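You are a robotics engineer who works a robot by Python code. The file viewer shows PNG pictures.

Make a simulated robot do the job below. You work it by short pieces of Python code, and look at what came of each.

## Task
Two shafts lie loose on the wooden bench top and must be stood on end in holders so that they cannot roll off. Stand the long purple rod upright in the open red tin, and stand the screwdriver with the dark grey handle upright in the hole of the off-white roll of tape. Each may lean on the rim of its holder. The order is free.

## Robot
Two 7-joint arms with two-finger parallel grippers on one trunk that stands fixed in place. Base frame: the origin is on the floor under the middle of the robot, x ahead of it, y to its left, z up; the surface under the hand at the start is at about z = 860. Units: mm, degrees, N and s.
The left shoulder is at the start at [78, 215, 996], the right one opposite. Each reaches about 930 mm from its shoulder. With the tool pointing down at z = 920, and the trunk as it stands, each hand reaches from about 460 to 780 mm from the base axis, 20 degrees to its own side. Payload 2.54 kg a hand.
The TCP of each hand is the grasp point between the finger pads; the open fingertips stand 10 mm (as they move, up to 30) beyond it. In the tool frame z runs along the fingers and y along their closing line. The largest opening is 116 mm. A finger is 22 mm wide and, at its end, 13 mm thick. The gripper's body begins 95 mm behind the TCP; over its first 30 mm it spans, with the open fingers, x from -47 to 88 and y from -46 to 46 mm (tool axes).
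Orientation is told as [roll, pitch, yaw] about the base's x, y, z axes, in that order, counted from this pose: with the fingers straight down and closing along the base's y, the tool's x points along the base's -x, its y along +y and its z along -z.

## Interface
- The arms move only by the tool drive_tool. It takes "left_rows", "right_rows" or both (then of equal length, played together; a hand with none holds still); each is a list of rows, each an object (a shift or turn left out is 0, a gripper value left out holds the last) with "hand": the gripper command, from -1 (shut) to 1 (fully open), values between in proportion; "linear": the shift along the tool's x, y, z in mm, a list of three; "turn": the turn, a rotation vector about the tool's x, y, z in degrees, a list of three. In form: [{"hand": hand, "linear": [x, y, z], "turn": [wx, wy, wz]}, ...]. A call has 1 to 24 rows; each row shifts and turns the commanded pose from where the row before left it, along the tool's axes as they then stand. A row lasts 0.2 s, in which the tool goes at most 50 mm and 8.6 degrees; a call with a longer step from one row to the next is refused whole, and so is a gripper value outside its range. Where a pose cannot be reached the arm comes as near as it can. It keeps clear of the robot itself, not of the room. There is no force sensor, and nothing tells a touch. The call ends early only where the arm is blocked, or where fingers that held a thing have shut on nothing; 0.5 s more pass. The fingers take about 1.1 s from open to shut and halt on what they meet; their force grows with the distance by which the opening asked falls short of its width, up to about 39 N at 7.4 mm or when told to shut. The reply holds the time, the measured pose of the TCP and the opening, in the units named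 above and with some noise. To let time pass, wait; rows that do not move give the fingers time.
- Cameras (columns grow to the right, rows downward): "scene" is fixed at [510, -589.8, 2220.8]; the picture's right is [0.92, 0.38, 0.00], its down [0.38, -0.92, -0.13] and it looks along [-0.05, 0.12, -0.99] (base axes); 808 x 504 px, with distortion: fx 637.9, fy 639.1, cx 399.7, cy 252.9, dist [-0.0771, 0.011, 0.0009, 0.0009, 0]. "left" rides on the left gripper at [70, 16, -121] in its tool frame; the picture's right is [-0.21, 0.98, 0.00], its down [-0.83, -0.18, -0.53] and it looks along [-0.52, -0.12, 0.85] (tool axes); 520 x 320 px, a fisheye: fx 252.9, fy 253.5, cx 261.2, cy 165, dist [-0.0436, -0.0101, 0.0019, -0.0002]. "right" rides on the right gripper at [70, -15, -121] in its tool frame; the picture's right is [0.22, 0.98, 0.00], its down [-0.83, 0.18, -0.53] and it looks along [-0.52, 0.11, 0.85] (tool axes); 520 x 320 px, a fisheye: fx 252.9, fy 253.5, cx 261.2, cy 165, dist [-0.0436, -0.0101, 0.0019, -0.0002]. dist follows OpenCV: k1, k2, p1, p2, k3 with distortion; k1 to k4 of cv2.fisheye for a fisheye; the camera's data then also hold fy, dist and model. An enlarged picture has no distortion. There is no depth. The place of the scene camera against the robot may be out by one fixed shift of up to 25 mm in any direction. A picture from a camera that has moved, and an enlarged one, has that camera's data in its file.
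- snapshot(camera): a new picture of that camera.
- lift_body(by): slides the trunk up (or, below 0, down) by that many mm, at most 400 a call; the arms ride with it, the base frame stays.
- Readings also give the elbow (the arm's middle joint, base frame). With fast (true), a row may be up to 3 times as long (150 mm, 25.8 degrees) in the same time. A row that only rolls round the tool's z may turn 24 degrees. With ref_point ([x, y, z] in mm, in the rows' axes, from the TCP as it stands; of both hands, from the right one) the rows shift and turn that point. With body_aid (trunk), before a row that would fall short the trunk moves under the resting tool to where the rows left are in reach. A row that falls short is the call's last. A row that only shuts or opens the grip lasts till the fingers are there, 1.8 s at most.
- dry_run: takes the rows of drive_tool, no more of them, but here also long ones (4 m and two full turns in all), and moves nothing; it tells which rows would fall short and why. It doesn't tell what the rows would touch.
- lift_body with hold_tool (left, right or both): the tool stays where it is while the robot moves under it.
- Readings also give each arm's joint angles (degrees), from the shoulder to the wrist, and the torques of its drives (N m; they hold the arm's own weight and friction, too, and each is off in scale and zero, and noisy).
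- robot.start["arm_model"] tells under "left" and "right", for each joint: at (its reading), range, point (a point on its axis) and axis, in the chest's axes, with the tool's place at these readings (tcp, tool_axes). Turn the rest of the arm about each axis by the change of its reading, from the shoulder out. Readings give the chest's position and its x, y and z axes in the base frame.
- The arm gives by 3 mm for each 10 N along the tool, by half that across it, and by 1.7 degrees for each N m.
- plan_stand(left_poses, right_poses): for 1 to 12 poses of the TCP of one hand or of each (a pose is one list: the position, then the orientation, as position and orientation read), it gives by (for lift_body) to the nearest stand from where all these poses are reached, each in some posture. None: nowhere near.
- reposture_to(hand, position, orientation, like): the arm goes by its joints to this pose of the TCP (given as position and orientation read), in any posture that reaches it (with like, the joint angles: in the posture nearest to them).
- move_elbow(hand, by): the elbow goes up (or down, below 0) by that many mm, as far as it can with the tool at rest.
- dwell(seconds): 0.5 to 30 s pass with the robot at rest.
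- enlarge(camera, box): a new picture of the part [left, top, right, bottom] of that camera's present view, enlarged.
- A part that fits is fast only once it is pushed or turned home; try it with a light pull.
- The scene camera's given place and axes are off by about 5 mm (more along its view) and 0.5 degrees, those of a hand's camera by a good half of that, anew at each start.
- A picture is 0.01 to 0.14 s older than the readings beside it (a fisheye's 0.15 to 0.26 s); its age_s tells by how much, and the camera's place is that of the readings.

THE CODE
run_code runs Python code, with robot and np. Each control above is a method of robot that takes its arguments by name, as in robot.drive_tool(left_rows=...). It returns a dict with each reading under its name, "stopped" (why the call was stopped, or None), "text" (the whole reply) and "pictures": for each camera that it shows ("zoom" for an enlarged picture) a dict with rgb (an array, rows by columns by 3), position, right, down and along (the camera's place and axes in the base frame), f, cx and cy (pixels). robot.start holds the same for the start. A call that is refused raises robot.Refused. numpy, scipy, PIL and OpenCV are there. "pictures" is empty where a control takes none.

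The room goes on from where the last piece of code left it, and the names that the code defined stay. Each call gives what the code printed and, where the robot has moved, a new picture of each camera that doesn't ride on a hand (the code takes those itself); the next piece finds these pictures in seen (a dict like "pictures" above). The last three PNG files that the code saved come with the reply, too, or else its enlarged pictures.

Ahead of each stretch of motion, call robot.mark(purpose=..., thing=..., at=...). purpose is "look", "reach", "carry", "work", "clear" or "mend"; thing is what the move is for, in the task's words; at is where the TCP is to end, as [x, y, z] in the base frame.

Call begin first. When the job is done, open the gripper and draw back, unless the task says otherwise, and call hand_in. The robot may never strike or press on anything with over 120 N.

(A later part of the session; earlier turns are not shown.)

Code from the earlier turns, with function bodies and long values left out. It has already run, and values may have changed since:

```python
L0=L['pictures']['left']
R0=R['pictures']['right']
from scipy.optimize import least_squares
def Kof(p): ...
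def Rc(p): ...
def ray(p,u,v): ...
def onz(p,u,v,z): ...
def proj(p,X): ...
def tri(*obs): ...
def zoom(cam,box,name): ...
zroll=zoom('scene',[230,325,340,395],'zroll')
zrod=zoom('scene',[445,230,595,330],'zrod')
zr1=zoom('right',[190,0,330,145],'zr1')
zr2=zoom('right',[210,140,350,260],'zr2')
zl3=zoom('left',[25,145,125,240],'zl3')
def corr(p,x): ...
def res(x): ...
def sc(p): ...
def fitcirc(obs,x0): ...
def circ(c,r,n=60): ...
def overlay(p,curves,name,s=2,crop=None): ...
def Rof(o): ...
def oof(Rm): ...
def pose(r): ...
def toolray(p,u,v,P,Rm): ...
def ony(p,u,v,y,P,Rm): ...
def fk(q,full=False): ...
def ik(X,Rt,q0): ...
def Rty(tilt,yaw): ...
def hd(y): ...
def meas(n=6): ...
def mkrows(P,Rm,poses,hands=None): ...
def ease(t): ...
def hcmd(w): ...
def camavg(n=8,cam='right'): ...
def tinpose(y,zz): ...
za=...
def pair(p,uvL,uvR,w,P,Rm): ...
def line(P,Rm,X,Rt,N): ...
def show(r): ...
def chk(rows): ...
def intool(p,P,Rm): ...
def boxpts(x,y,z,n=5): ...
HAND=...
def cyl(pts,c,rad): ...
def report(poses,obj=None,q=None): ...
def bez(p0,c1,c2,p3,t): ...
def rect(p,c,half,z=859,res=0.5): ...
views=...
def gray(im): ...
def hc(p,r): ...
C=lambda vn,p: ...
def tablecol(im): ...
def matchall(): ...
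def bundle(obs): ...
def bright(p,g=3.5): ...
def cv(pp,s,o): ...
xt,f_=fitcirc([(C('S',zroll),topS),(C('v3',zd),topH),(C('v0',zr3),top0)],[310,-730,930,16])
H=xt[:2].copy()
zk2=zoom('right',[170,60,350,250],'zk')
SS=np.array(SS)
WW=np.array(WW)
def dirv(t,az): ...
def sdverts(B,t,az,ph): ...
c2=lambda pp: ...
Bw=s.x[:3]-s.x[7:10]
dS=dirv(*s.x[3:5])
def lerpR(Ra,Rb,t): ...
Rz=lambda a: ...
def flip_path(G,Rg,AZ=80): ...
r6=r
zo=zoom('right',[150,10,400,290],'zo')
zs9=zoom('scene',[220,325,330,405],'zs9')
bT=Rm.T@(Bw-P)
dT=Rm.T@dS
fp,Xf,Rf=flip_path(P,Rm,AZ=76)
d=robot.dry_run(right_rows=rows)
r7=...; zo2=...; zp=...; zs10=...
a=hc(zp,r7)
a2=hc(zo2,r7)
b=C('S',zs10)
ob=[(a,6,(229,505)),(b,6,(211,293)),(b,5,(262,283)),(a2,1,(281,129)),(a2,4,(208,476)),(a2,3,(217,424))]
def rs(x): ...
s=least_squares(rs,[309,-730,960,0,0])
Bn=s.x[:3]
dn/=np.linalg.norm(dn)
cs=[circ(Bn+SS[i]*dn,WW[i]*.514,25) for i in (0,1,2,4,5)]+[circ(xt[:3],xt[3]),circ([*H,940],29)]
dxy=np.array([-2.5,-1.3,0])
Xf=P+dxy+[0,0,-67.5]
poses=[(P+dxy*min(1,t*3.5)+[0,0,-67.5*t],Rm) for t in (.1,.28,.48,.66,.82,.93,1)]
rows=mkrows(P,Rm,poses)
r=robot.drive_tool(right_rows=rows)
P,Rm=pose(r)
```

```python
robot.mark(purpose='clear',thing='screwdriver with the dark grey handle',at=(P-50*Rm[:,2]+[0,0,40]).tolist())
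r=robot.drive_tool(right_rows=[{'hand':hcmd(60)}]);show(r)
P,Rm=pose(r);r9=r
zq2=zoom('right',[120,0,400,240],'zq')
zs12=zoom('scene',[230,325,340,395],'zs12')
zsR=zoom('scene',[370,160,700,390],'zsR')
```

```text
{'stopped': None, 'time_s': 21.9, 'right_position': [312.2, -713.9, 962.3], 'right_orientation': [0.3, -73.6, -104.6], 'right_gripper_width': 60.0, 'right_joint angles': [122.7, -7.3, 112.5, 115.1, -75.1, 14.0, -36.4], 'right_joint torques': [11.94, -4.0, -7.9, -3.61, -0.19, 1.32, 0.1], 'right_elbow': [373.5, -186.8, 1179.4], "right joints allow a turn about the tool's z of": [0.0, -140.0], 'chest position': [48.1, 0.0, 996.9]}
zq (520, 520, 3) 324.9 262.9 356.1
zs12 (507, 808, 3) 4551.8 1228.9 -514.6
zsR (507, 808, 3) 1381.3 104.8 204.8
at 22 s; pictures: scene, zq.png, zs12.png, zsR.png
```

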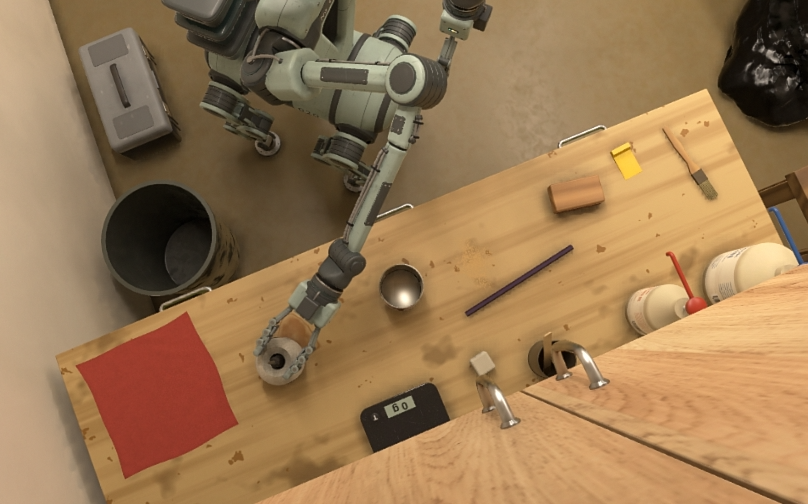

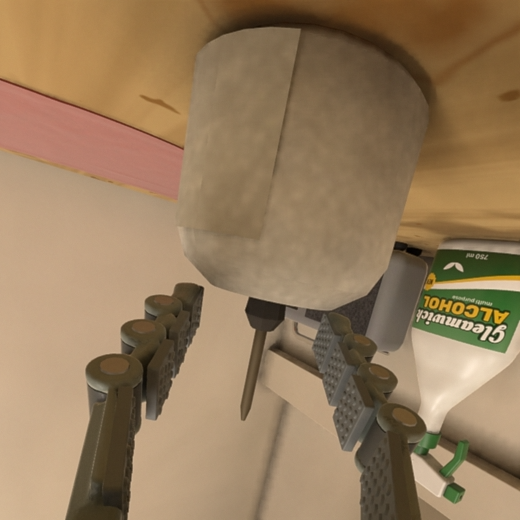

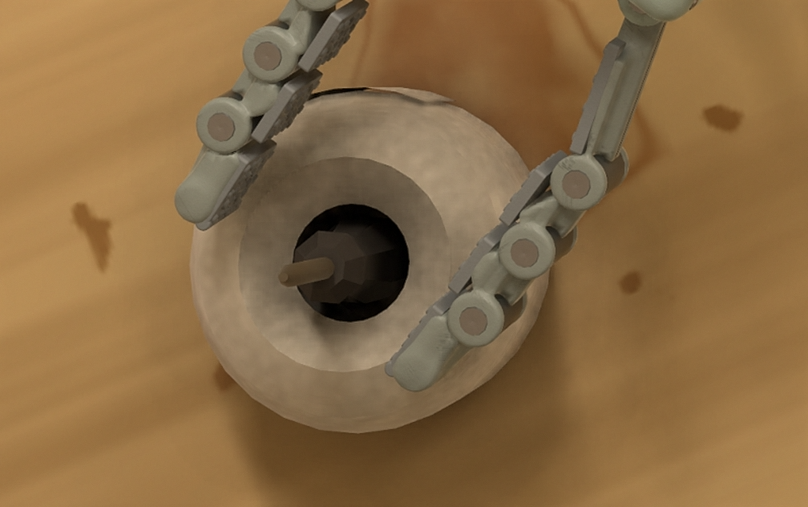

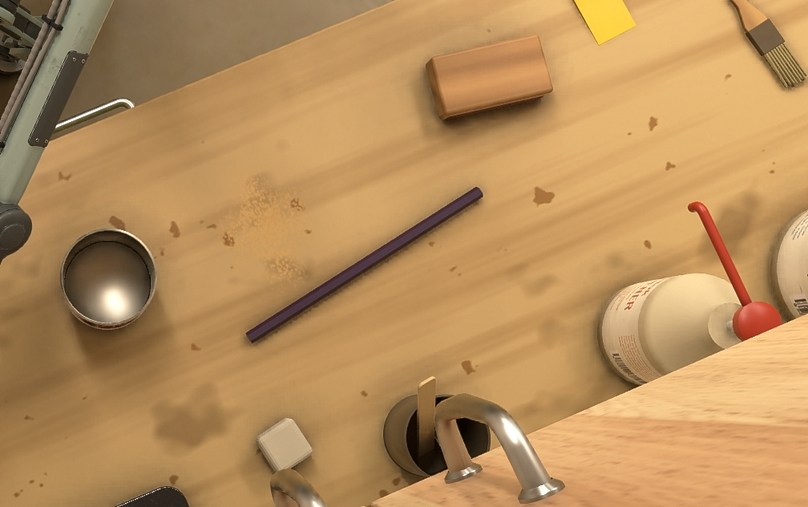

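```python
a=hc(zq2,r9);b=C('S',zs12)
T1=tri((a,243,421),(b,284,278));N1=tri((a,260,328),(b,324,269));d=T1[0]-N1[0];print(T1,N1,'tilt',np.degrees(np.arccos(d[2]/np.linalg.norm(d))))
print('rodA',tri((C('S',zrod),129.5,426),(C('v0',zr2),114,124),(C('L',zl3),440,308)),onz(C('S',zrod),129.5,426,864.2))
print('rodB',tri((C('S',zrod),667,85),(C('v0',zr2),398,378),(C('L',L0),615/3-.33,786/3-.33)),onz(C('S',zrod),667,85,864.2))
RA=onz(C('S',zrod),129.5,426,864.2);RB=onz(C('S',zrod),667,85,864.2);RL=np.linalg.norm(RB-RA);az=np.degrees(np.arctan2(*(RB-RA)[[1,0]]));print(RL,az)
HAND=np.vstack([HAND,boxpts((45,95),(-35,5),(-195,-105))])
AL=8
Rg=Rty(AL,az-180);G=RA+147*hd(az)-Rg@np.array([0,0,25.]);pre=G-55*Rg[:,2]
N=18;poses=[]
for i in range(1,N+1):
    t=ease(i/N);s_=ease(np.clip((i-1.5)/(N-1.5),0,1))
    poses.append((bez(P,P+130*hd(75.4)+[0,0,100],pre+[-90,-40,110],pre,t),lerpR(Rm,Rg,s_)))
def tinpose2(y,zz):
    Rt=Rty(-(90-AL-9),y);return np.array([480,-501,zz])-45*hd(y)-25*Rt[:,2],Rt
later=[(G,Rg),(G+[-20,-10,90],Rty(AL-12,az-185)),(np.array([600,-440,1090.]),Rty(-40,-145)),tinpose2(-160,1125),tinpose2(-160,1008)]
report(poses+later,None,np.array(r['right_joint angles']))
rows=mkrows(P,Rm,poses);chk(rows)
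print(robot.dry_run(right_rows=mkrows(P,Rm,poses+later))['text'])
```

```text
(array([ 308.9, -732.1, 1011.4]), [1.0, 1.0]) (array([ 308.4, -731.4,  959.9]), [0.3, 0.3]) tilt 0.9225049295164972
rodA (array([ 626.2, -496.2,  865.9]), [0.3, 0.6, 0.5]) [ 626.5 -496.3  864.2]
rodB (array([ 782.6, -276.1,  865.3]), [1.1, 1.3, 1.1]) [ 783.7 -276.5  864.2]
270.28361616024847 54.418310541280235
[ 316.1 -701.6  971.6] hand: tab 51 tin 42 roll 13 q [126.  -9. 114. 116. -73.  17. -40.] e 0
[ 323.2 -685.7  982.4] hand: tab 64 tin 42 roll 23 q [132. -10. 118. 116. -69.  22. -46.] e 0
[ 334.2 -666.4  993.7] hand: tab 81 tin 22 roll 33 q [139. -10. 124. 115. -64.  28. -55.] e 0
[ 349.8 -644.2 1004.7] hand: tab 99 tin 18 roll 48 q [145.  -9. 129. 114. -58.  35. -62.] e 0
[ 370.4 -619.5 1014.6] hand: tab 118 tin 27 roll 73 q [150.  -9. 135. 110. -52.  42. -69.] e 0
[ 395.8 -592.8 1022.7] hand: tab 136 tin 44 roll 105 q [153.  -8. 140. 106. -46.  50. -73.] e 0
[ 425.5 -564.9 1028.5] hand: tab 141 tin 61 roll 140 q [154.  -7. 144. 100. -40.  57. -76.] e 0
[ 458.6 -536.5 1031.5] hand: tab 143 tin 52 roll 176 q [152.  -7. 147.  93. -33.  63. -79.] e 0
[ 493.9 -508.6 1031.6] hand: tab 142 tin 48 roll 215 q [149.  -8. 147.  85. -24.  68. -82.] e 0
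[ 530.  -481.9 1028.7] hand: tab 138 tin 44 roll 256 q [145.  -8. 147.  77. -16.  74. -83.] e 0
[ 565.5 -457.2 1022.8] hand: tab 131 tin 48 roll 296 q [140.  -7. 147.  68. -10.  80. -83.] e 0
[ 599.1 -435.1 1014.4] hand: tab 123 tin 68 roll 334 q [136.  -5. 147.  59.  -4.  85. -82.] e 0
[ 629.6 -416.1 1003.8] hand: tab 112 tin 96 roll 369 q [131.  -3. 147.  49.   1.  89. -81.] e 0
[ 656.2 -400.3  991.7] hand: tab 100 tin 126 roll 399 q [126.  -1. 147.  40.   6.  93. -78.] e 0
[ 678.3 -387.9  978.7] hand: tab 88 tin 152 roll 425 q [121.   1. 147.  31.  11.  97. -76.] e 0
[ 695.9 -378.5  965.8] hand: tab 75 tin 174 roll 439 q [116.   4. 147.  21.  15. 100. -73.] e 0
[ 709.2 -372.   953.7] hand: tab 64 tin 190 roll 442 q [109.   8. 147.   7.  19. 106. -70.] e 1
[ 718.5 -367.7  943.4] hand: tab 54 tin 195 roll 443 q [108.   9. 147.   7.  22. 105. -69.] e 4
[ 714.  -373.9  889. ] hand: tab -0 tin 162 roll 422 q [112.   4. 147.  27.  21.  91. -73.] e 0
[ 694.  -383.9  979. ] hand: tab 90 tin 171 roll 400 q [125.   6. 147.  36.  27.  91. -73.] e 0
[ 600. -440. 1090.] hand: tab 201 tin 146 roll 286 q [159.  14. 143.  74.  43.  73. -84.] e 0
[ 499.8 -493.8 1132.3] hand: tab 226 tin 149 roll 190 q [ 170.    9.  119.  103.   82.   77. -113.] e 0
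[ 499.8 -493.8 1015.3] hand: tab 109 tin 42 roll 112 q [ 165.   18.  122.  111.   87.   74. -132.] e 0
18 rows; max step 45.0 5.2
right hand would fall short: row 18 (row 18: the arm is stretched; short by 14.0 mm and 2.0 degrees; another posture of the arm reaches the last pose; with body_aid the robot looks for a place from which the rows are in reach)
at 22 s; pictures: scene
```

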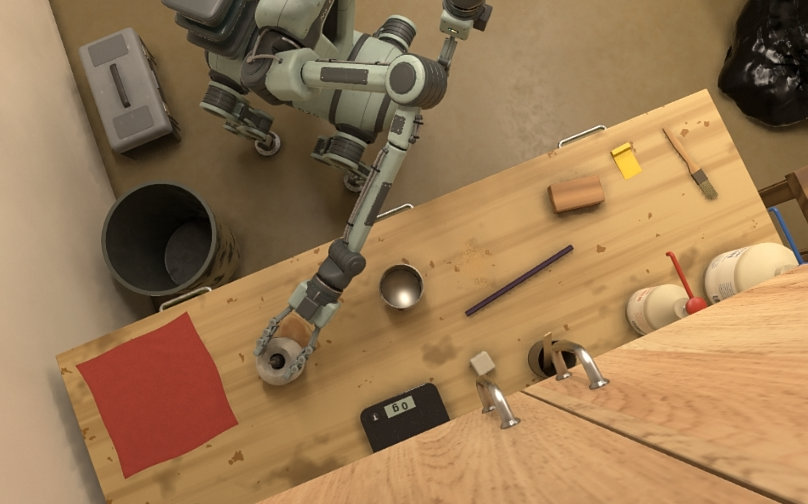

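```python
def plan(AL,sA,h=48):
    Rg=Rty(AL,az-180);G=RA+sA*hd(az)-Rg@np.array([0,0,25.]);pre=G-h*Rg[:,2]
    N=19;poses=[]
    for i in range(1,N+1):
        t=ease(i/N);s_=ease(np.clip((i-1.5)/(N-1.5),0,1))
        poses.append((bez(P,P+140*hd(82)+[0,0,130],pre+[-100,-40,110],pre,t),lerpR(Rm,Rg,s_)))
    return poses,G,Rg
AL=0
poses,G,Rg=plan(AL,140)
later=[(G,Rg),(G+[-30,-15,90],Rty(AL-12,az-185)),(np.array([600,-440,1090.]),Rty(-45,-145)),tinpose2(-160,1115),tinpose2(-160,1000)]
report(poses+later,None,np.array(r['right_joint angles']))
rows=mkrows(P,Rm,poses);chk(rows)
print(robot.dry_run(right_rows=mkrows(P,Rm,poses+later))['text'])
```

```text
[ 314.7 -701.3  973.6] hand: tab 53 tin 44 roll 15 q [126.  -9. 114. 116. -73.  17. -40.] e 0
[ 319.6 -685.4  986.5] hand: tab 68 tin 45 roll 27 q [132. -10. 118. 117. -70.  21. -47.] e 0
[ 327.9 -666.8  999.7] hand: tab 87 tin 29 roll 39 q [140. -10. 123. 116. -64.  27. -56.] e 0
[ 340.2 -645.8 1012.3] hand: tab 108 tin 31 roll 53 q [147. -10. 128. 115. -58.  34. -63.] e 0
[ 356.8 -622.8 1023.4] hand: tab 127 tin 38 roll 75 q [152.  -9. 133. 112. -53.  41. -70.] e 0
[ 377.9 -598.5 1032.2] hand: tab 146 tin 56 roll 102 q [156.  -8. 138. 108. -47.  48. -75.] e 0
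[ 403.2 -573.4 1038.3] hand: tab 151 tin 72 roll 132 q [157.  -7. 143. 103. -41.  55. -78.] e 0
[ 432.  -548.1 1041.3] hand: tab 152 tin 69 roll 161 q [157.  -6. 146.  97. -36.  61. -79.] e 0
[ 463.4 -523.3 1041.1] hand: tab 151 tin 58 roll 193 q [154.  -6. 147.  91. -27.  66. -83.] e 0
[ 496.6 -499.4 1037.6] hand: tab 146 tin 52 roll 227 q [151.  -6. 147.  84. -19.  70. -85.] e 0
[ 530.1 -477.1 1031.2] hand: tab 139 tin 45 roll 262 q [147.  -6. 147.  76. -12.  75. -86.] e 0
[ 562.9 -456.7 1022.2] hand: tab 130 tin 48 roll 297 q [143.  -5. 147.  69.  -5.  79. -85.] e 0
[ 594.  -438.7 1011.1] hand: tab 119 tin 61 roll 330 q [139.  -3. 147.  61.   0.  82. -84.] e 0
[ 622.2 -423.2  998.6] hand: tab 107 tin 87 roll 361 q [134.  -1. 147.  54.   6.  85. -83.] e 0
[ 647.1 -410.3  985.2] hand: tab 94 tin 115 roll 389 q [130.   0. 147.  48.  11.  87. -81.] e 0
[ 668.1 -400.   971.7] hand: tab 81 tin 140 roll 398 q [127.   2. 147.  42.  15.  89. -80.] e 0
[ 685.2 -392.1  958.7] hand: tab 69 tin 160 roll 402 q [124.   4. 147.  37.  19.  90. -78.] e 0
[ 698.4 -386.4  947. ] hand: tab 58 tin 164 roll 404 q [121.   5. 147.  34.  23.  91. -77.] e 0
[ 707.9 -382.4  937.2] hand: tab 49 tin 161 roll 405 q [119.   6. 147.  31.  26.  91. -76.] e 0
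[ 707.9 -382.4  889.2] hand: tab 1 tin 136 roll 394 q [118.   5. 147.  38.  27.  84. -78.] e 0
[ 677.9 -397.4  979.2] hand: tab 89 tin 141 roll 362 q [132.   8. 147.  48.  31.  84. -80.] e 0
[ 600. -440. 1090.] hand: tab 202 tin 148 roll 275 q [160.  15. 143.  77.  47.  71. -88.] e 0
[ 499.1 -494.1 1118.9] hand: tab 194 tin 118 roll 162 q [ 170.   13.  119.  107.   89.   79. -122.] e 0
[ 499.1 -494.1 1003.9] hand: tab 79 tin 35 roll 85 q [ 164.   24.  122.  113.   93.   79. -141.] e 0
19 rows; max step 41.0 5.4
every row is in reach
at 22 s; pictures: scene
```

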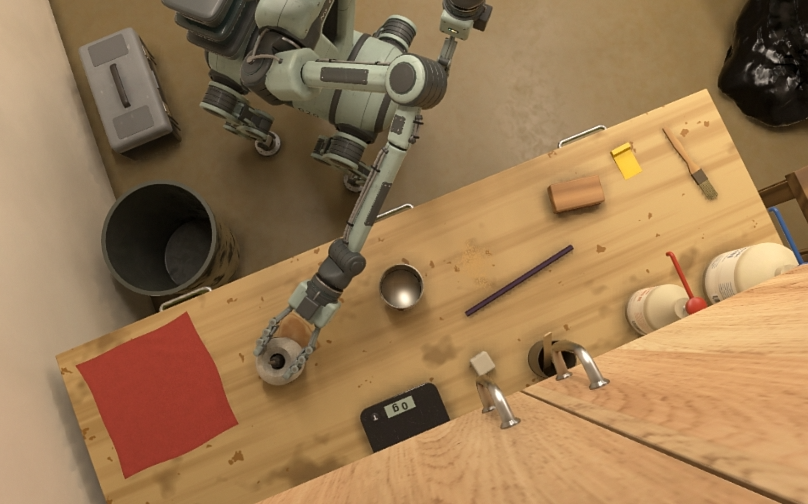

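```python
rows=mkrows(P,Rm,poses,[None]*5+[hcmd(30)]*14)
robot.mark(purpose='reach',thing='long purple rod',at=G.tolist())
r=robot.drive_tool(right_rows=rows);show(r);print(poses[-1][0],oof(Rg))
P,Rm=pose(r);r10=r
R10=robot.snapshot(camera='right')['pictures']['right']
zt1=zoom('right',[120,10,400,290],'zt1')
zt2=zoom('right',[200,70,320,190],'zt2')
zt3=zoom('left',[95,170,215,275],'zt3')
```

```text
{'stopped': None, 'time_s': 26.8, 'right_position': [707.3, -381.8, 935.1], 'right_orientation': [0.2, -0.1, -125.2], 'right_gripper_width': 29.9, 'right_joint angles': [115.1, 1.2, 125.5, 32.9, 47.2, 93.7, -82.2], 'right_joint torques': [20.16, -1.95, -3.71, -5.02, -0.01, -0.13, -0.01], 'right_elbow': [397.4, -237.9, 1133.3], "right joints allow a turn about the tool's z of": [250.0, -90.0], 'chest position': [48.0, 0.2, 996.9]}
[ 707.9 -382.4  937.2] [   0.     0.  -125.6]
zt1 (520, 520, 3) 336.1 262.9 296.8
zt2 (520, 520, 3) 1012.3 265.1 414.0
zt3 (520, 520, 3) 743.8 657.3 35.2
at 27 s; pictures: scene, zt1.png, zt2.png, zt3.png
```

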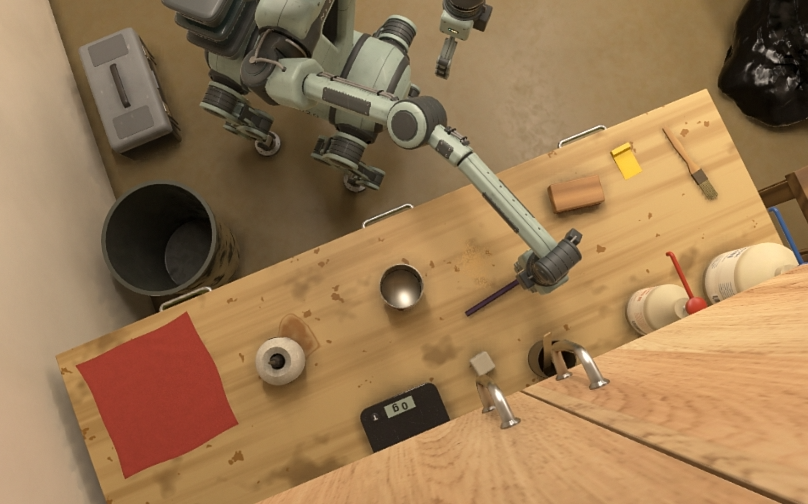

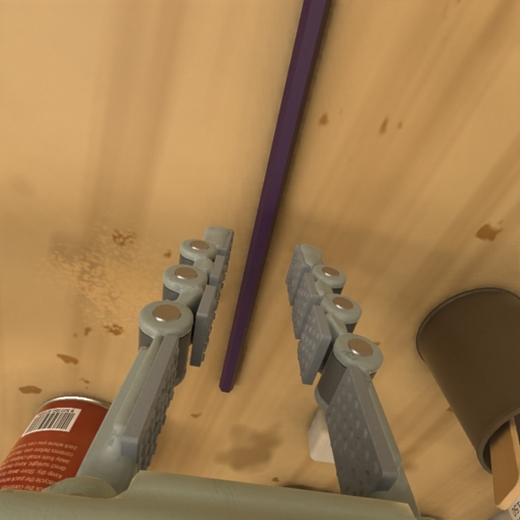

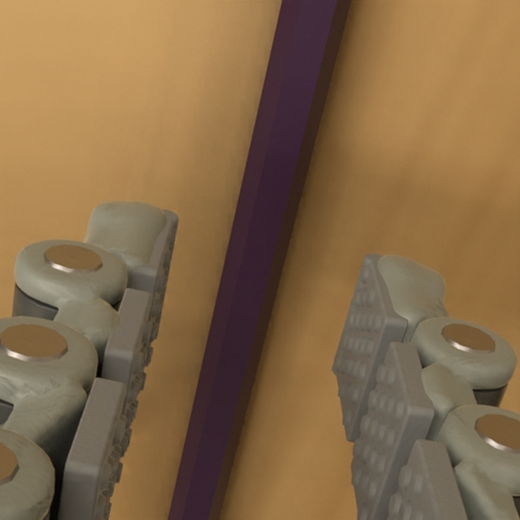

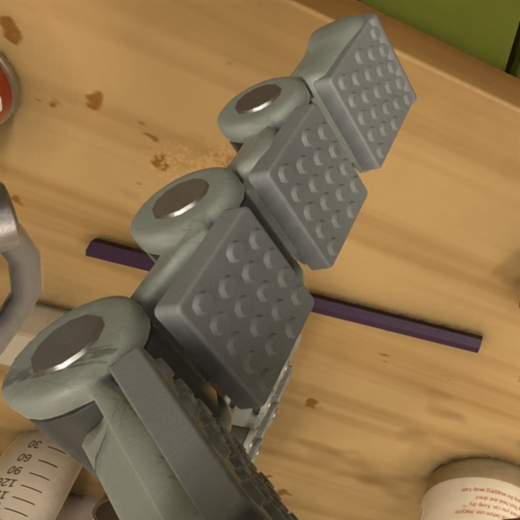

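```python
views['v10']=dict(pose=pose(r10),pics=[zt1,R10])
obs=[o for o in matchall() if o[0]!=25];XB,camf=bundle(obs)
a=C('v10',zt2);a1=C('v10',zt1)
for p,uv in ((a,(315,2)),(a,(194,518)),(a1,(317,2)),(a1,(226,389))): print('rod in tool',Rm.T@(onz(p,*uv,864.3)-P))
print('rod pred',Rm.T@(RA-P),Rm.T@(RB-P))
ct=intool(hc(zt2,r10),P,Rm)
def tc(p):
    q=dict(p)
    for k in('position','right','down','along'):q[k]=ct[k]
    return q
data=[(116,R0,(497/3-.33,347/3-.33),(1063/3-.33,461/3-.33),(385/3-.33,389/3-.33),(1157/3-.33,541/3-.33)),
(61.5,zk2,(149,160),(385,208),(69,184),(455,261)),(48,za,(147,149),(356,193),(67,177),(429,251)),(29.9,zt2,(178,214),(365,256),(73,258),(468,338))]
def rs(x):
    o=[]
    for i,(w,p,l,rr,pl,pr) in enumerate(data):
        q=tc(p);z=x[6+i]
        for X,uv in (([x[0],x[1]-w/2-x[2],z],l),([x[0],x[1]+w/2+x[2],z],rr),([x[3],x[1]-w/2-x[4],z-x[5]],pl),([x[3],x[1]+w/2+x[4],z-x[5]],pr)):
            oo,d=ray(q,*uv);o+=list(np.cross(np.array(X)-oo,d))
    return o
s=least_squares(rs,[10,0,0,12,12,22,10,24,26,28]);print(s.x,np.abs(s.fun).max())
o_,d_=ray(ct,331,368);print('far corner',o_+d_*(s.x[1]+14.95+s.x[2]-o_[1])/d_[1])
ws=np.array([d[0] for d in data])/2
c=least_squares(lambda y:np.hypot(ws-y[0],s.x[6:]-y[1])-y[2],[0,-40,70]).x;print(c,[round(c[1]+np.sqrt(c[2]**2-(w/2-c[0])**2),1) for w in (30,20,10)])
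```

```text
mount [0.14, 2.26, -2.96, 0.33, 0.03, 0.08] [0.8, 0.74, 0.74, 0.1, 0.12, 0.11, 0.86] table 859.5 S [-2.3, -11.22, -18.09, 0.2, -0.38, -0.16] L [-2.0, -1.44, 0.95, 0.21, -0.07, -0.1]
[[-0.01, 0.17, -0.11, 0.07, 0.08, 0.08], [-0.09, -0.25, 0.3, 0.05, -0.03, -0.19], [0.09, 0.03, 0.09, 0.03, -0.02, -0.02], [-0.01, 0.1, -0.06, 0.07, 0.01, -0.07], [0.0, -0.07, 0.07, -0.06, 0.0, 0.06], [0.05, 0.05, -0.29, 0.06, 0.04, 0.08]]
res mm [(0, 'v0', 0.3), (0, 'v3', 0.4), (0, 'S', 0.2), (0, 'v5', 0.2), (2, 'v0', 0.1), (2, 'S', 0.1), (3, 'v0', 0.2), (3, 'v1', 0.2), (3, 'S', 0.1), (3, 'L', 0.2), (4, 'v0', 0.2), (4, 'v1', 0.4), (4, 'S', 0.1), (4, 'L', 0.2), (5, 'v0', 0.2), (5, 'v1', 0.2), (5, 'S', 0.2), (5, 'L', 0.2), (6, 'v0', 0.1), (6, 'v1', 0.3), (6, 'S', 0.2), (7, 'v0', 0.2), (7, 'S', 0.1), (7, 'L', 0.2), (7, 'v5', 0.2), (8, 'v0', 0.3), (8, 'v1', 0.7), (8, 'v3', 0.3), (8, 'S', 0.0), (9, 'v0', 0.2), (9, 'v3', 0.0), (9, 'S', 0.3), (9, 'L', 0.5), (9, 'v5', 0.1), (10, 'v0', 0.6), (10, 'v1', 0.9), (10, 'v3', 0.8), (10, 'S', 0.2), (10, 'L', 0.5), (10, 'v5', 0.1), (11, 'v0', 0.1), (11, 'S', 0.1), (12, 'v0', 0.2), (12, 'v1', 0.5), (12, 'v2', 0.2), (12, 'S', 0.3), (12, 'L', 0.8), (14, 'v0', 0.2), (14, 'S', 0.2), (14, 'L', 0.2), (14, 'v10', 0.1), (15, 'v0', 0.3), (15, 'v1', 0.3), (15, 'S', 0.3), (15, 'L', 0.1), (15, 'v10', 0.6), (16, 'v0', 0.2), (16, 'S', 0.1), (16, 'L', 0.2), (18, 'v0', 0.1), (18, 'S', 0.1), (19, 'v0', 0.3), (19, 'S', 0.1), (19, 'L', 0.2), (19, 'v10', 0.3), (20, 'v0', 0.3), (20, 'S', 0.2), (20, 'L', 0.4), (20, 'v10', 1.0), (23, 'v0', 0.2), (23, 'S', 0.1), (24, 'v0', 0.2), (24, 'S', 0.2), (24, 'v10', 0.4)]
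rod in tool [37.4  1.3 70.7]
rod in tool [-83.4   0.8  70.9]
rod in tool [104.5   1.8  70.6]
rod in tool [-145.3    0.7   71.1]
rod pred [-140.    -0.3   71.1] [130.3   1.5  70.7]
[ 9.3 -0.1  0.3 10.1 12.8 25.2  6.8 24.7 26.  26.7] 0.5346468949004688
far corner [-13.4  15.2  28.7]
[ 15.9 -27.7  54.4] [np.float64(26.7), np.float64(26.4), np.float64(25.6)]
at 27 s; pictures: none, as the robot has not moved
```

```python
G=P+Rm@[0,1.0,0];G[2]=889.8
rows=mkrows(P,Rm,[(P+(G-P)*t,Rm) for t in (.2,.5,.78,.94,1)],[hcmd(22)]*5)
robot.mark(purpose='reach',thing='long purple rod',at=G.tolist())
r=robot.drive_tool(right_rows=rows);show(r)
if 888.3<r['right_position'][2]<890.8:
    r=robot.drive_tool(right_rows=[{'hand':-1}]);show(r)
P,Rm=pose(r);r11=r
zu1=zoom('right',[120,10,400,290],'zu1')
zu2=zoom('right',[215,85,305,175],'zu2')
```

```text
{'stopped': None, 'time_s': 28.1, 'right_position': [707.9, -381.5, 891.3], 'right_orientation': [0.2, -0.1, -125.2], 'right_gripper_width': 22.1, 'right_joint angles': [113.2, -1.0, 126.0, 38.9, 48.4, 88.1, -84.5], 'right_joint torques': [20.17, -0.85, -4.6, -5.4, 0.02, 0.17, 0.14], 'right_elbow': [402.9, -227.6, 1120.5], "right joints allow a turn about the tool's z of": [260.0, -90.0], 'chest position': [48.2, 0.0, 996.8]}
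zu1 (520, 520, 3) 336.1 262.9 296.8
zu2 (520, 520, 3) 1387.6 267.1 462.9
at 28 s; pictures: scene, zu1.png, zu2.png
```

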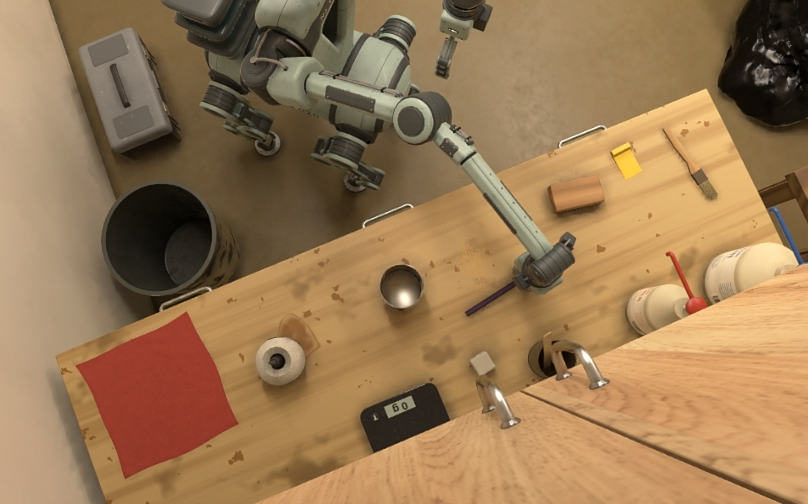

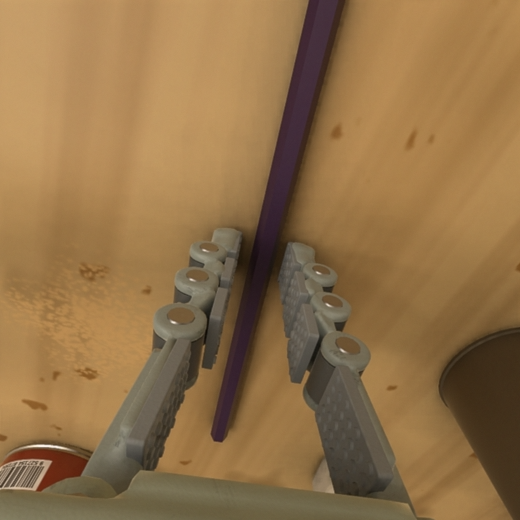

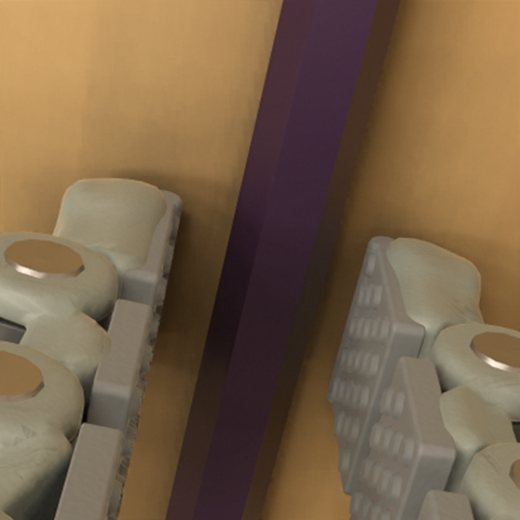

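```python
r=robot.drive_tool(right_rows=[{'linear':[0,0,1.8]},{'hand':-1}]);show(r)
P,Rm=pose(r);r11=r
zu1=zoom('right',[120,10,400,290],'zu1')
zu2=zoom('right',[215,85,305,175],'zu2')
zu3=zoom('scene',[445,230,595,330],'zu3')
```

```text
{'stopped': None, 'time_s': 29.2, 'right_position': [707.2, -381.6, 891.4], 'right_orientation': [0.2, -0.1, -125.2], 'right_gripper_width': 11.7, 'right_joint angles': [113.3, -1.2, 126.0, 39.6, 48.4, 87.8, -84.7], 'right_joint torques': [20.27, -1.69, -4.49, -4.89, 0.04, -0.03, 0.12], 'right_elbow': [403.0, -221.7, 1126.9], "right joints allow a turn about the tool's z of": [260.0, -90.0], 'chest position': [48.1, 0.0, 996.9]}
zu1 (520, 520, 3) 336.1 262.9 296.8
zu2 (520, 520, 3) 1387.6 267.1 462.9
zu3 (507, 808, 3) 3213.3 -205.7 116.2
at 29 s; pictures: scene, zu1.png, zu2.png, zu3.png
```

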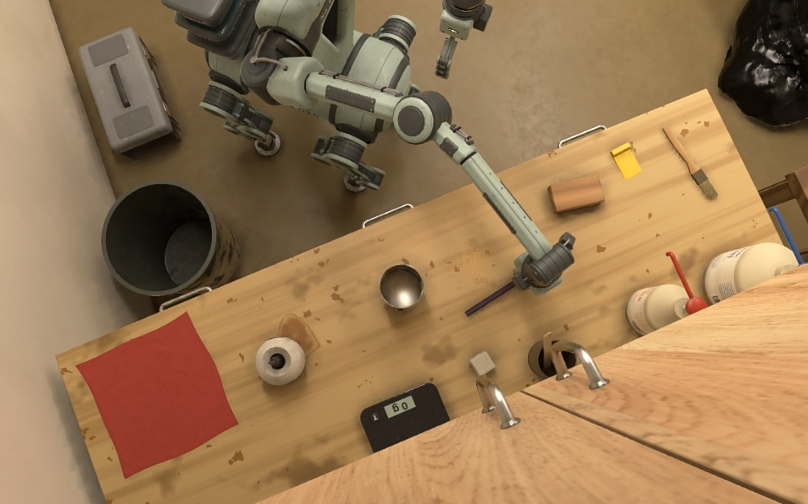

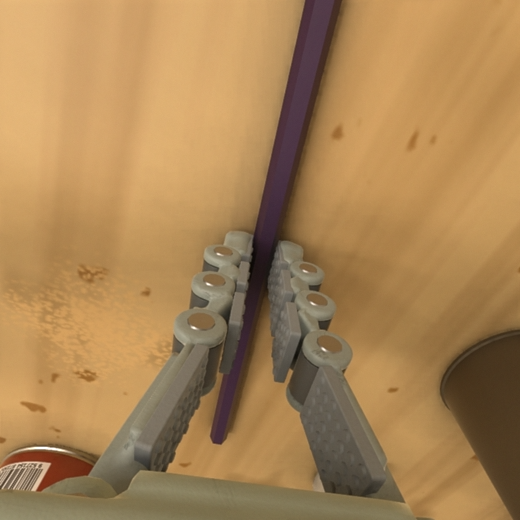

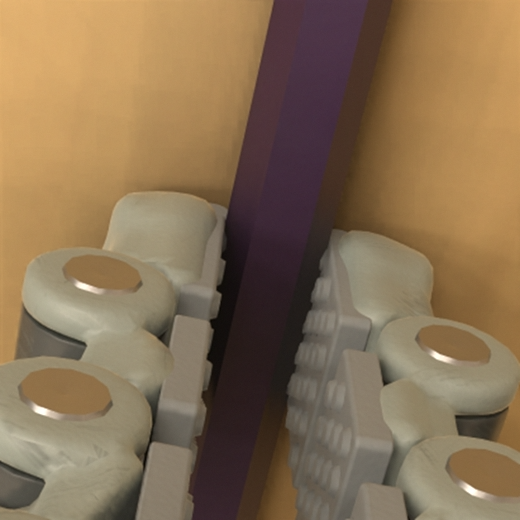

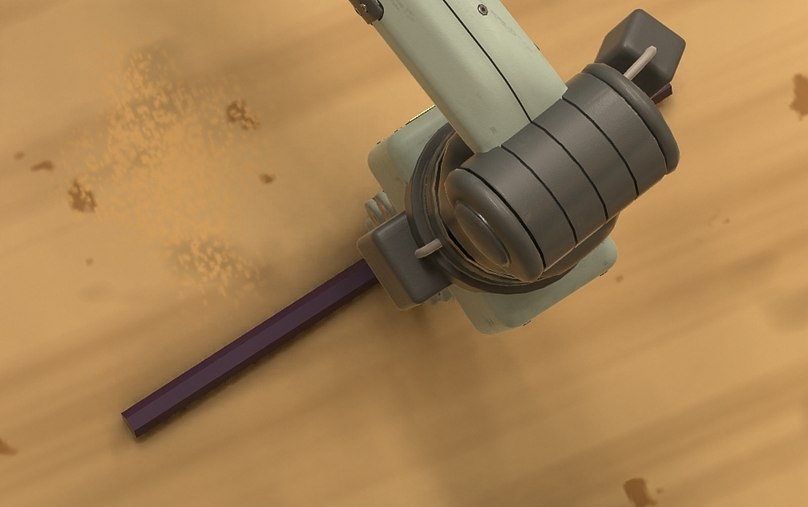

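```python
ztin=zoom('scene',[355,255,450,318],'ztin')
inner0=c2([(291,800),(664,815),(480,624),(480,984),(345,678),(610,680),(345,930),(612,930)])
innerL=c2([(287,470),(400,431),(580,565),(500,607),(380,574),(520,480)])
xtin,f_=fitcirc([(C('v0',zr1),inner0),(C('L',zl3),innerL)],[480,-501,953,41]);print(xtin,f_)
TIN=xtin[:3].copy()
RA2=onz(C('S',zu3),128.5,425,864.6);footT=Rm.T@(RA2-P);print(footT);footT[1]=0
ROD=np.linspace(footT,footT+[270,0,0],28)
YAW=-160;TH=9
Rf=Rty(-(90-TH),YAW);footF=np.r_[TIN[:2],0]-20*hd(YAW)+[0,0,978];Xf=footF-Rf@footT
N=20;cp=[]
for i in range(1,N+1):
    t=ease(i/N);s_=ease(np.clip((i-2)/(N-2),0,1))
    cp.append((bez(P,P+[-35,0,150],Xf+[70,30,45],Xf,t),Rty(-(90-TH)*s_,-125.2+(YAW+125.2)*s_)))
report(cp+[(Xf-[0,0,115],Rf)],ROD,np.array(r['right_joint angles']))
rows=mkrows(P,Rm,cp);chk(rows)
d=robot.dry_run(right_rows=mkrows(P,Rm,cp+[(Xf-[0,0,115],Rf)]));print(d['text'])
if d['text']=='every row is in reach':
    robot.mark(purpose='carry',thing='long purple rod, to the open red tin',at=(Xf-[0,0,115]).tolist())
    r=robot.drive_tool(right_rows=rows[:2]);show(r)
    zv1=zoom('right',[120,10,400,290],'zu1')
    zv2=zoom('right',[215,85,305,175],'zu2')
```

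```text
ztin (507, 808, 3) 5137.8 381.2 -17.3
[ 479.4 -500.5  953.9   41.8] [ 0.1  0.1 -0.8  0.1 -0.9 -0.5  0.6 -0.1  0.6  0.2 -0.6 -1.3  1.3  1.4]
[-141.3   -0.1   27. ]
[ 704.  -381.8  904.2] hand: tab 16 tin 140 roll 394 | obj tab 18 tin 99 roll 338 q [114.  -1. 126.  39.  48.  89. -85.] e 0
[ 699.6 -382.6  919.9] hand: tab 32 tin 144 roll 394 | obj tab 34 tin 95 roll 334 q [116.  -1. 125.  39.  48.  91. -85.] e 0
[ 693.8 -384.2  937.8] hand: tab 49 tin 144 roll 388 | obj tab 45 tin 88 roll 329 q [118.  -1. 126.  41.  49.  91. -85.] e 0
[ 686.5 -386.9  957.6] hand: tab 69 tin 145 roll 380 | obj tab 57 tin 79 roll 323 q [121.  -1. 126.  44.  50.  91. -86.] e 0
[ 677.7 -390.8  978.5] hand: tab 89 tin 146 roll 370 | obj tab 69 tin 69 roll 316 q [125.  -0. 126.  48.  51.  91. -87.] e 0
[ 667.4 -395.9 1000.1] hand: tab 110 tin 149 roll 360 | obj tab 80 tin 58 roll 308 q [129.   1. 126.  51.  53.  91. -88.] e 0
[ 655.6 -402.3 1021.6] hand: tab 131 tin 152 roll 348 | obj tab 91 tin 47 roll 301 q [132.   1. 127.  55.  55.  90. -89.] e 0
[ 642.5 -409.8 1042.4] hand: tab 152 tin 149 roll 335 | obj tab 101 tin 36 roll 293 q [136.   2. 126.  59.  57.  90. -90.] e 0
[ 628.5 -418.1 1062. ] hand: tab 172 tin 147 roll 320 | obj tab 110 tin 29 roll 286 q [140.   3. 126.  64.  59.  89. -91.] e 0
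[ 613.6 -427.1 1079.7] hand: tab 190 tin 148 roll 305 | obj tab 118 tin 27 roll 280 q [145.   4. 126.  68.  61.  88. -92.] e 0
[ 598.4 -436.5 1095.2] hand: tab 206 tin 149 roll 289 | obj tab 124 tin 29 roll 275 q [149.   5. 125.  73.  63.  87. -94.] e 0
[ 583.1 -445.9 1108.1] hand: tab 220 tin 151 roll 273 | obj tab 128 tin 34 roll 271 q [152.   6. 125.  77.  66.  85. -96.] e 0
[ 568.1 -455.  1118.1] hand: tab 232 tin 154 roll 258 | obj tab 131 tin 37 roll 267 q [156.   7. 124.  82.  69.  84. -99.] e 0
[ 553.7 -463.6 1125.1] hand: tab 240 tin 156 roll 242 | obj tab 133 tin 38 roll 264 q [ 159.    7.  123.   86.   71.   82. -101.] e 0
[ 540.3 -471.4 1129.4] hand: tab 246 tin 157 roll 226 | obj tab 133 tin 38 roll 261 q [ 162.    8.  122.   91.   74.   81. -105.] e 0
[ 528.  -478.3 1131. ] hand: tab 239 tin 150 roll 210 | obj tab 131 tin 37 roll 259 q [ 165.    9.  122.   95.   77.   80. -108.] e 0
[ 517.1 -484.1 1130.5] hand: tab 228 tin 143 roll 196 | obj tab 129 tin 34 roll 257 q [ 168.   11.  121.   99.   80.   79. -112.] e 0
[ 507.7 -488.8 1128.4] hand: tab 217 tin 135 roll 182 | obj tab 126 tin 31 roll 256 q [ 170.   12.  121.  102.   83.   78. -115.] e 0
[ 499.9 -492.5 1125.3] hand: tab 206 tin 128 roll 171 | obj tab 122 tin 27 roll 255 q [ 170.   12.  119.  105.   86.   79. -119.] e 0
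[ 493.8 -495.2 1121.8] hand: tab 197 tin 122 roll 163 | obj tab 119 tin 24 roll 254 q [ 170.   13.  118.  107.   89.   80. -122.] e 0
[ 493.8 -495.2 1006.8] hand: tab 82 tin 37 roll 88 | obj tab 4 tin -24 roll 251 q [ 164.   23.  121.  113.   92.   80. -140.] e 0
20 rows; max step 25.7 6.1
every row is in reach
{'stopped': None, 'time_s': 30.1, 'right_position': [701.3, -382.1, 917.8], 'right_orientation': [-0.5, -0.3, -125.2], 'right_gripper_width': 11.7, 'right_joint angles': [115.1, -0.6, 125.1, 37.9, 47.9, 91.4, -84.4], 'right_joint torques': [19.72, -1.3, -4.25, -4.89, 0.04, 0.01, 0.05], 'right_elbow': [402.1, -231.5, 1133.2], "right joints allow a turn about the tool's z of": [260.0, -90.0], 'chest position': [48.3, -0.1, 996.8]}
zu1 (520, 520, 3) 336.1 262.9 296.8
zu2 (520, 520, 3) 1387.6 267.1 462.9
at 30 s; pictures: scene, ztin.png, zu1.png, zu2.png
```

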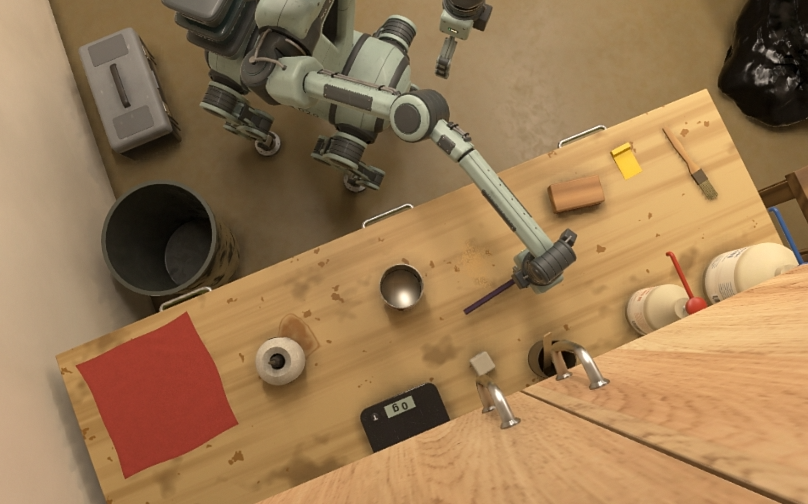

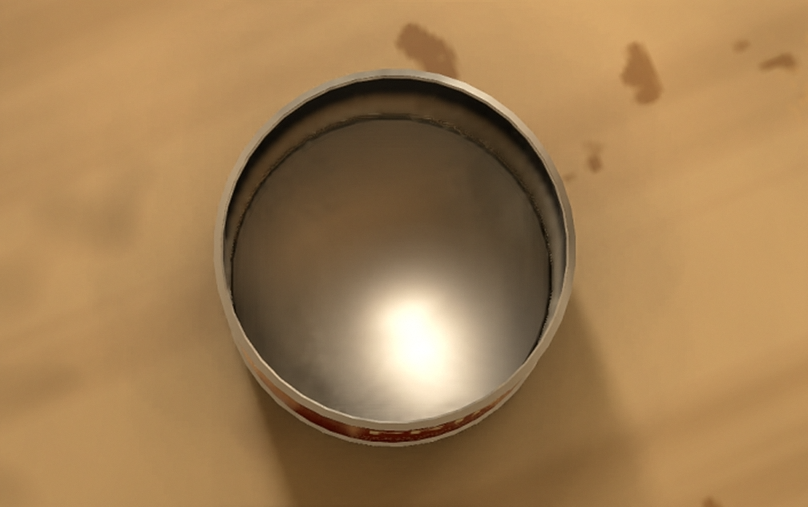

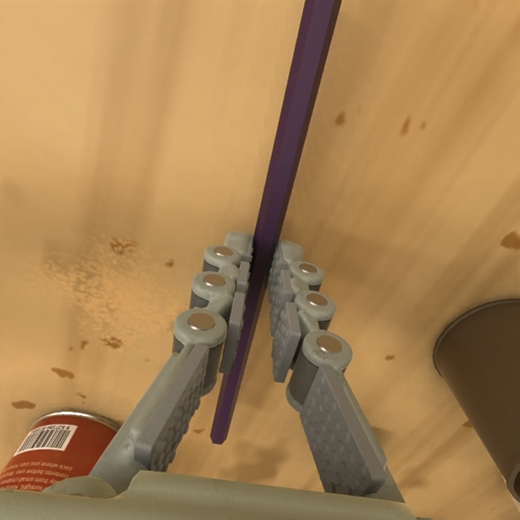

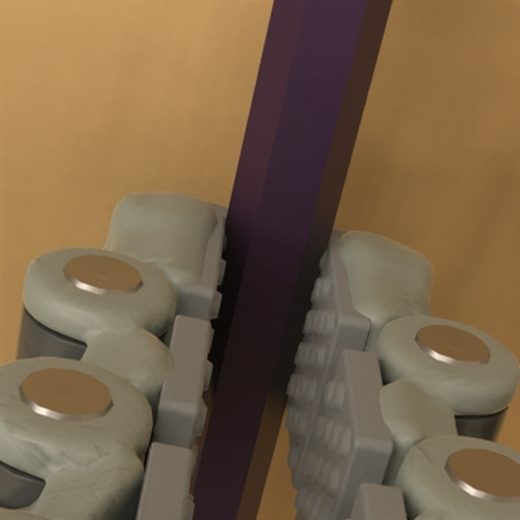

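```python
cp2=[(X+[0,0,12*np.sin(np.pi*(i+1)/18)],Rt) for i,(X,Rt) in enumerate(cp[2:])]
rows=mkrows(*cp[1],cp2);chk(rows)
d=robot.dry_run(right_rows=rows);print(d['text'])
if d['text']=='every row is in reach':
    r=robot.drive_tool(right_rows=rows);show(r);print(Xf,oof(Rf))
    P,Rm=pose(r);r12=r
    zw1=zoom('right',[120,10,400,290],'zw1')
    zw2=zoom('scene',[355,240,485,325],'zw2')
    zw3=zoom('left',[25,145,125,240],'zw3')
```

```text
18 rows; max step 26.7 6.1
every row is in reach
{'stopped': None, 'time_s': 34.0, 'right_position': [493.6, -495.2, 1121.3], 'right_orientation': [-1.1, 80.9, -161.3], 'right_gripper_width': 11.7, 'right_joint angles': [157.0, 6.9, 109.8, 107.5, 99.2, 94.6, -121.2], 'right_joint torques': [8.81, -8.5, -2.77, -6.52, 1.43, 1.01, 0.12], 'right_elbow': [218.7, -274.5, 1309.5], "right joints allow a turn about the tool's z of": [290.0, -50.0], 'chest position': [48.1, -0.1, 997.0]}
[ 493.8 -495.2 1121.8] [   0.   81. -160.]
zw1 (520, 520, 3) 336.1 262.9 296.8
zw2 (507, 808, 3) 3803.1 282.5 76.6
zw3 (520, 520, 3) 515.2 833.8 160.6
at 34 s; pictures: scene, zw1.png, zw2.png, zw3.png
```

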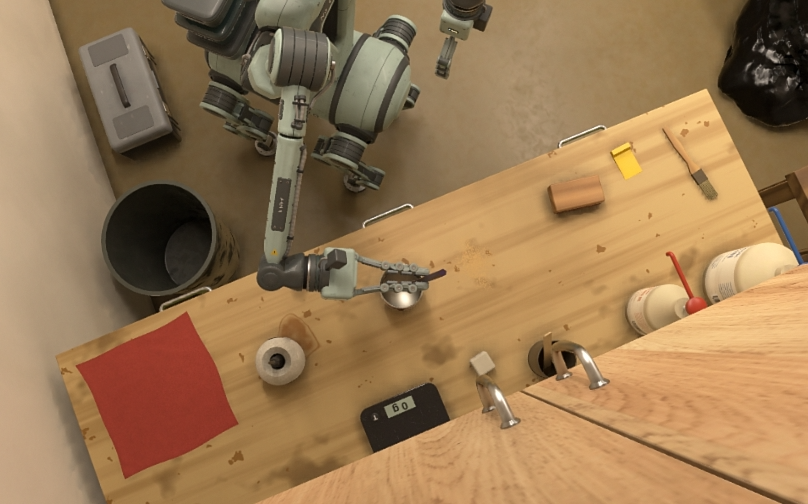

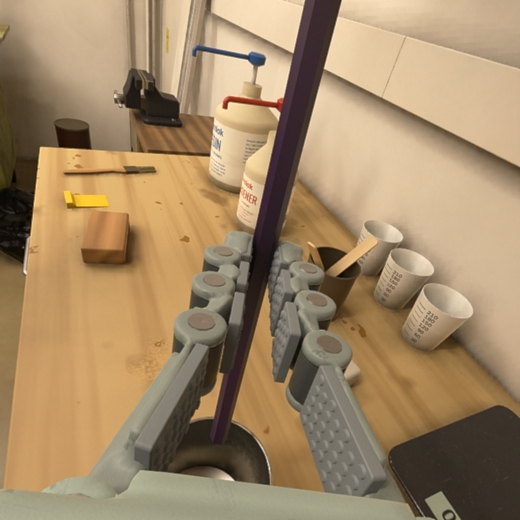

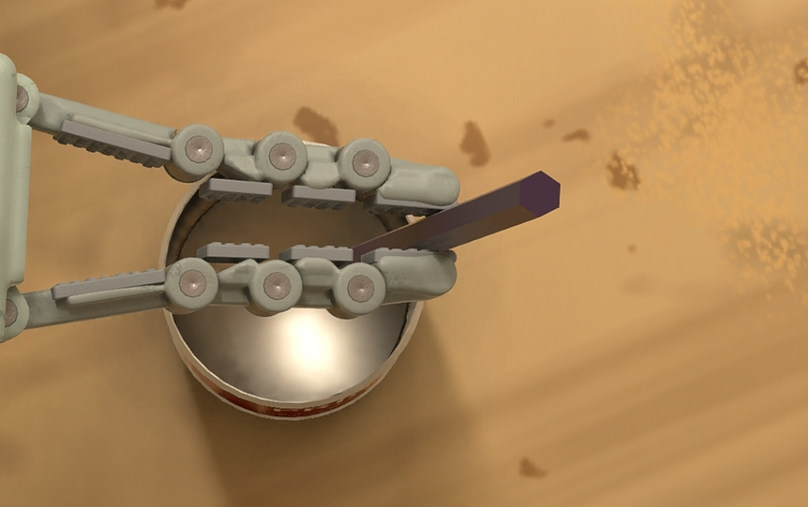

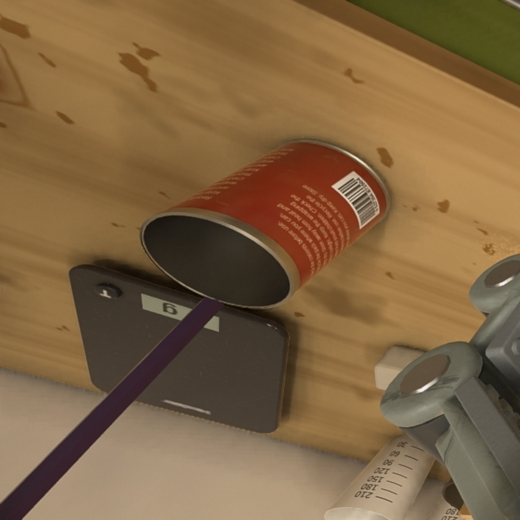

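```python
a=hc(zw1,r12);b=C('S',zw2);l=C('L',zw3)
print('foot',tri((a,217,441),(l,213,301)),'pred',P+Rm@footT,'top pred',P+Rm@(footT+[270,0,0]),onz(b,541,193,(P+Rm@(footT+[270,0,0]))[2]))
def rs(x):
    d0=np.r_[x[3:5],1];d0/=np.linalg.norm(d0);o=[]
    for p,uv,ss in ((a,(217,441),0),(l,(213,301),0),(b,(541,193),270)):
        oo,d=ray(p,*uv);o+=list(np.cross(x[:3]+ss*d0-oo,d))
    for p,uv in ((a,(322.5,2)),(l,(10,508)),(l,(110,406))):
        oo,d=ray(p,*uv);n=np.cross(d,d0);o.append((x[:3]-oo)@n/np.linalg.norm(n))
    return o
s=least_squares(rs,[498,-494,978,.15,.05]);Fw=s.x[:3];dR=np.r_[s.x[3:5],1];dR/=np.linalg.norm(dR)
print(Fw,np.degrees(np.arccos(dR[2])),np.degrees(np.arctan2(dR[1],dR[0])),s.fun)
St=C('S',ztin)
innerS=[(223,250),(567,250),(395,77),(395,422),(273,128),(517,128),(273,372),(517,372)]
xtin,f_=fitcirc([(C('v0',zr1),inner0),(C('L',zl3),innerL),(St,innerS)],[480,-501,953,41]);print(xtin,f_)
print('floor',fitcirc([(C('v0',zr1),[(245,425),(170,350),(319,362),(195,403),(298,404)]),(St,[(232,275),(552,275),(392,118),(280,163),(505,163)])],[480,-501,862,41]))
zx=zoom('right',[175,240,290,295],'zx');overlay(hc(zx,r12),[circ(xtin[:3],xtin[3]),circ([*xtin[:2],862],41.5),[Fw]],'zx')
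overlay(St,[circ(xtin[:3],xtin[3]),circ([*xtin[:2],862],41.5)],'o1')
```

```text
foot (array([ 493.5, -494.2,  975.8]), [1.2, 1.2]) pred [ 497.6 -493.3  977.5] top pred [ 538.  -479.6 1244.1] [ 537.  -481.3 1244.1]
[ 493.5 -494.2  975.8] 9.700159667019618 17.23037087517019 [-0.2  1.2  0.1 -0.4 -0.6  0.9 -0.3 -0.1 -0.   0.4 -0.2  0.2]
[ 479.7 -500.8  953.6   41.9] [-0.4  0.4 -0.6 -0.3 -1.1 -0.1  0.  -0.1  0.8  0.3 -1.  -1.6  1.3  1.2
 -0.3  0.3 -0.1  0.5 -0.4  0.2  0.3  0.7]
floor (array([ 480.1, -500.1,  859.3,   41.9]), array([ 0.2,  0.4,  0.3, -0.6,  0.4,  0.1, -0.1, -0.4, -0.1, -0.1]))
zx (520, 520, 3) 983.0 394.5 -188.1
at 34 s; pictures: zx.png, o1.png
```

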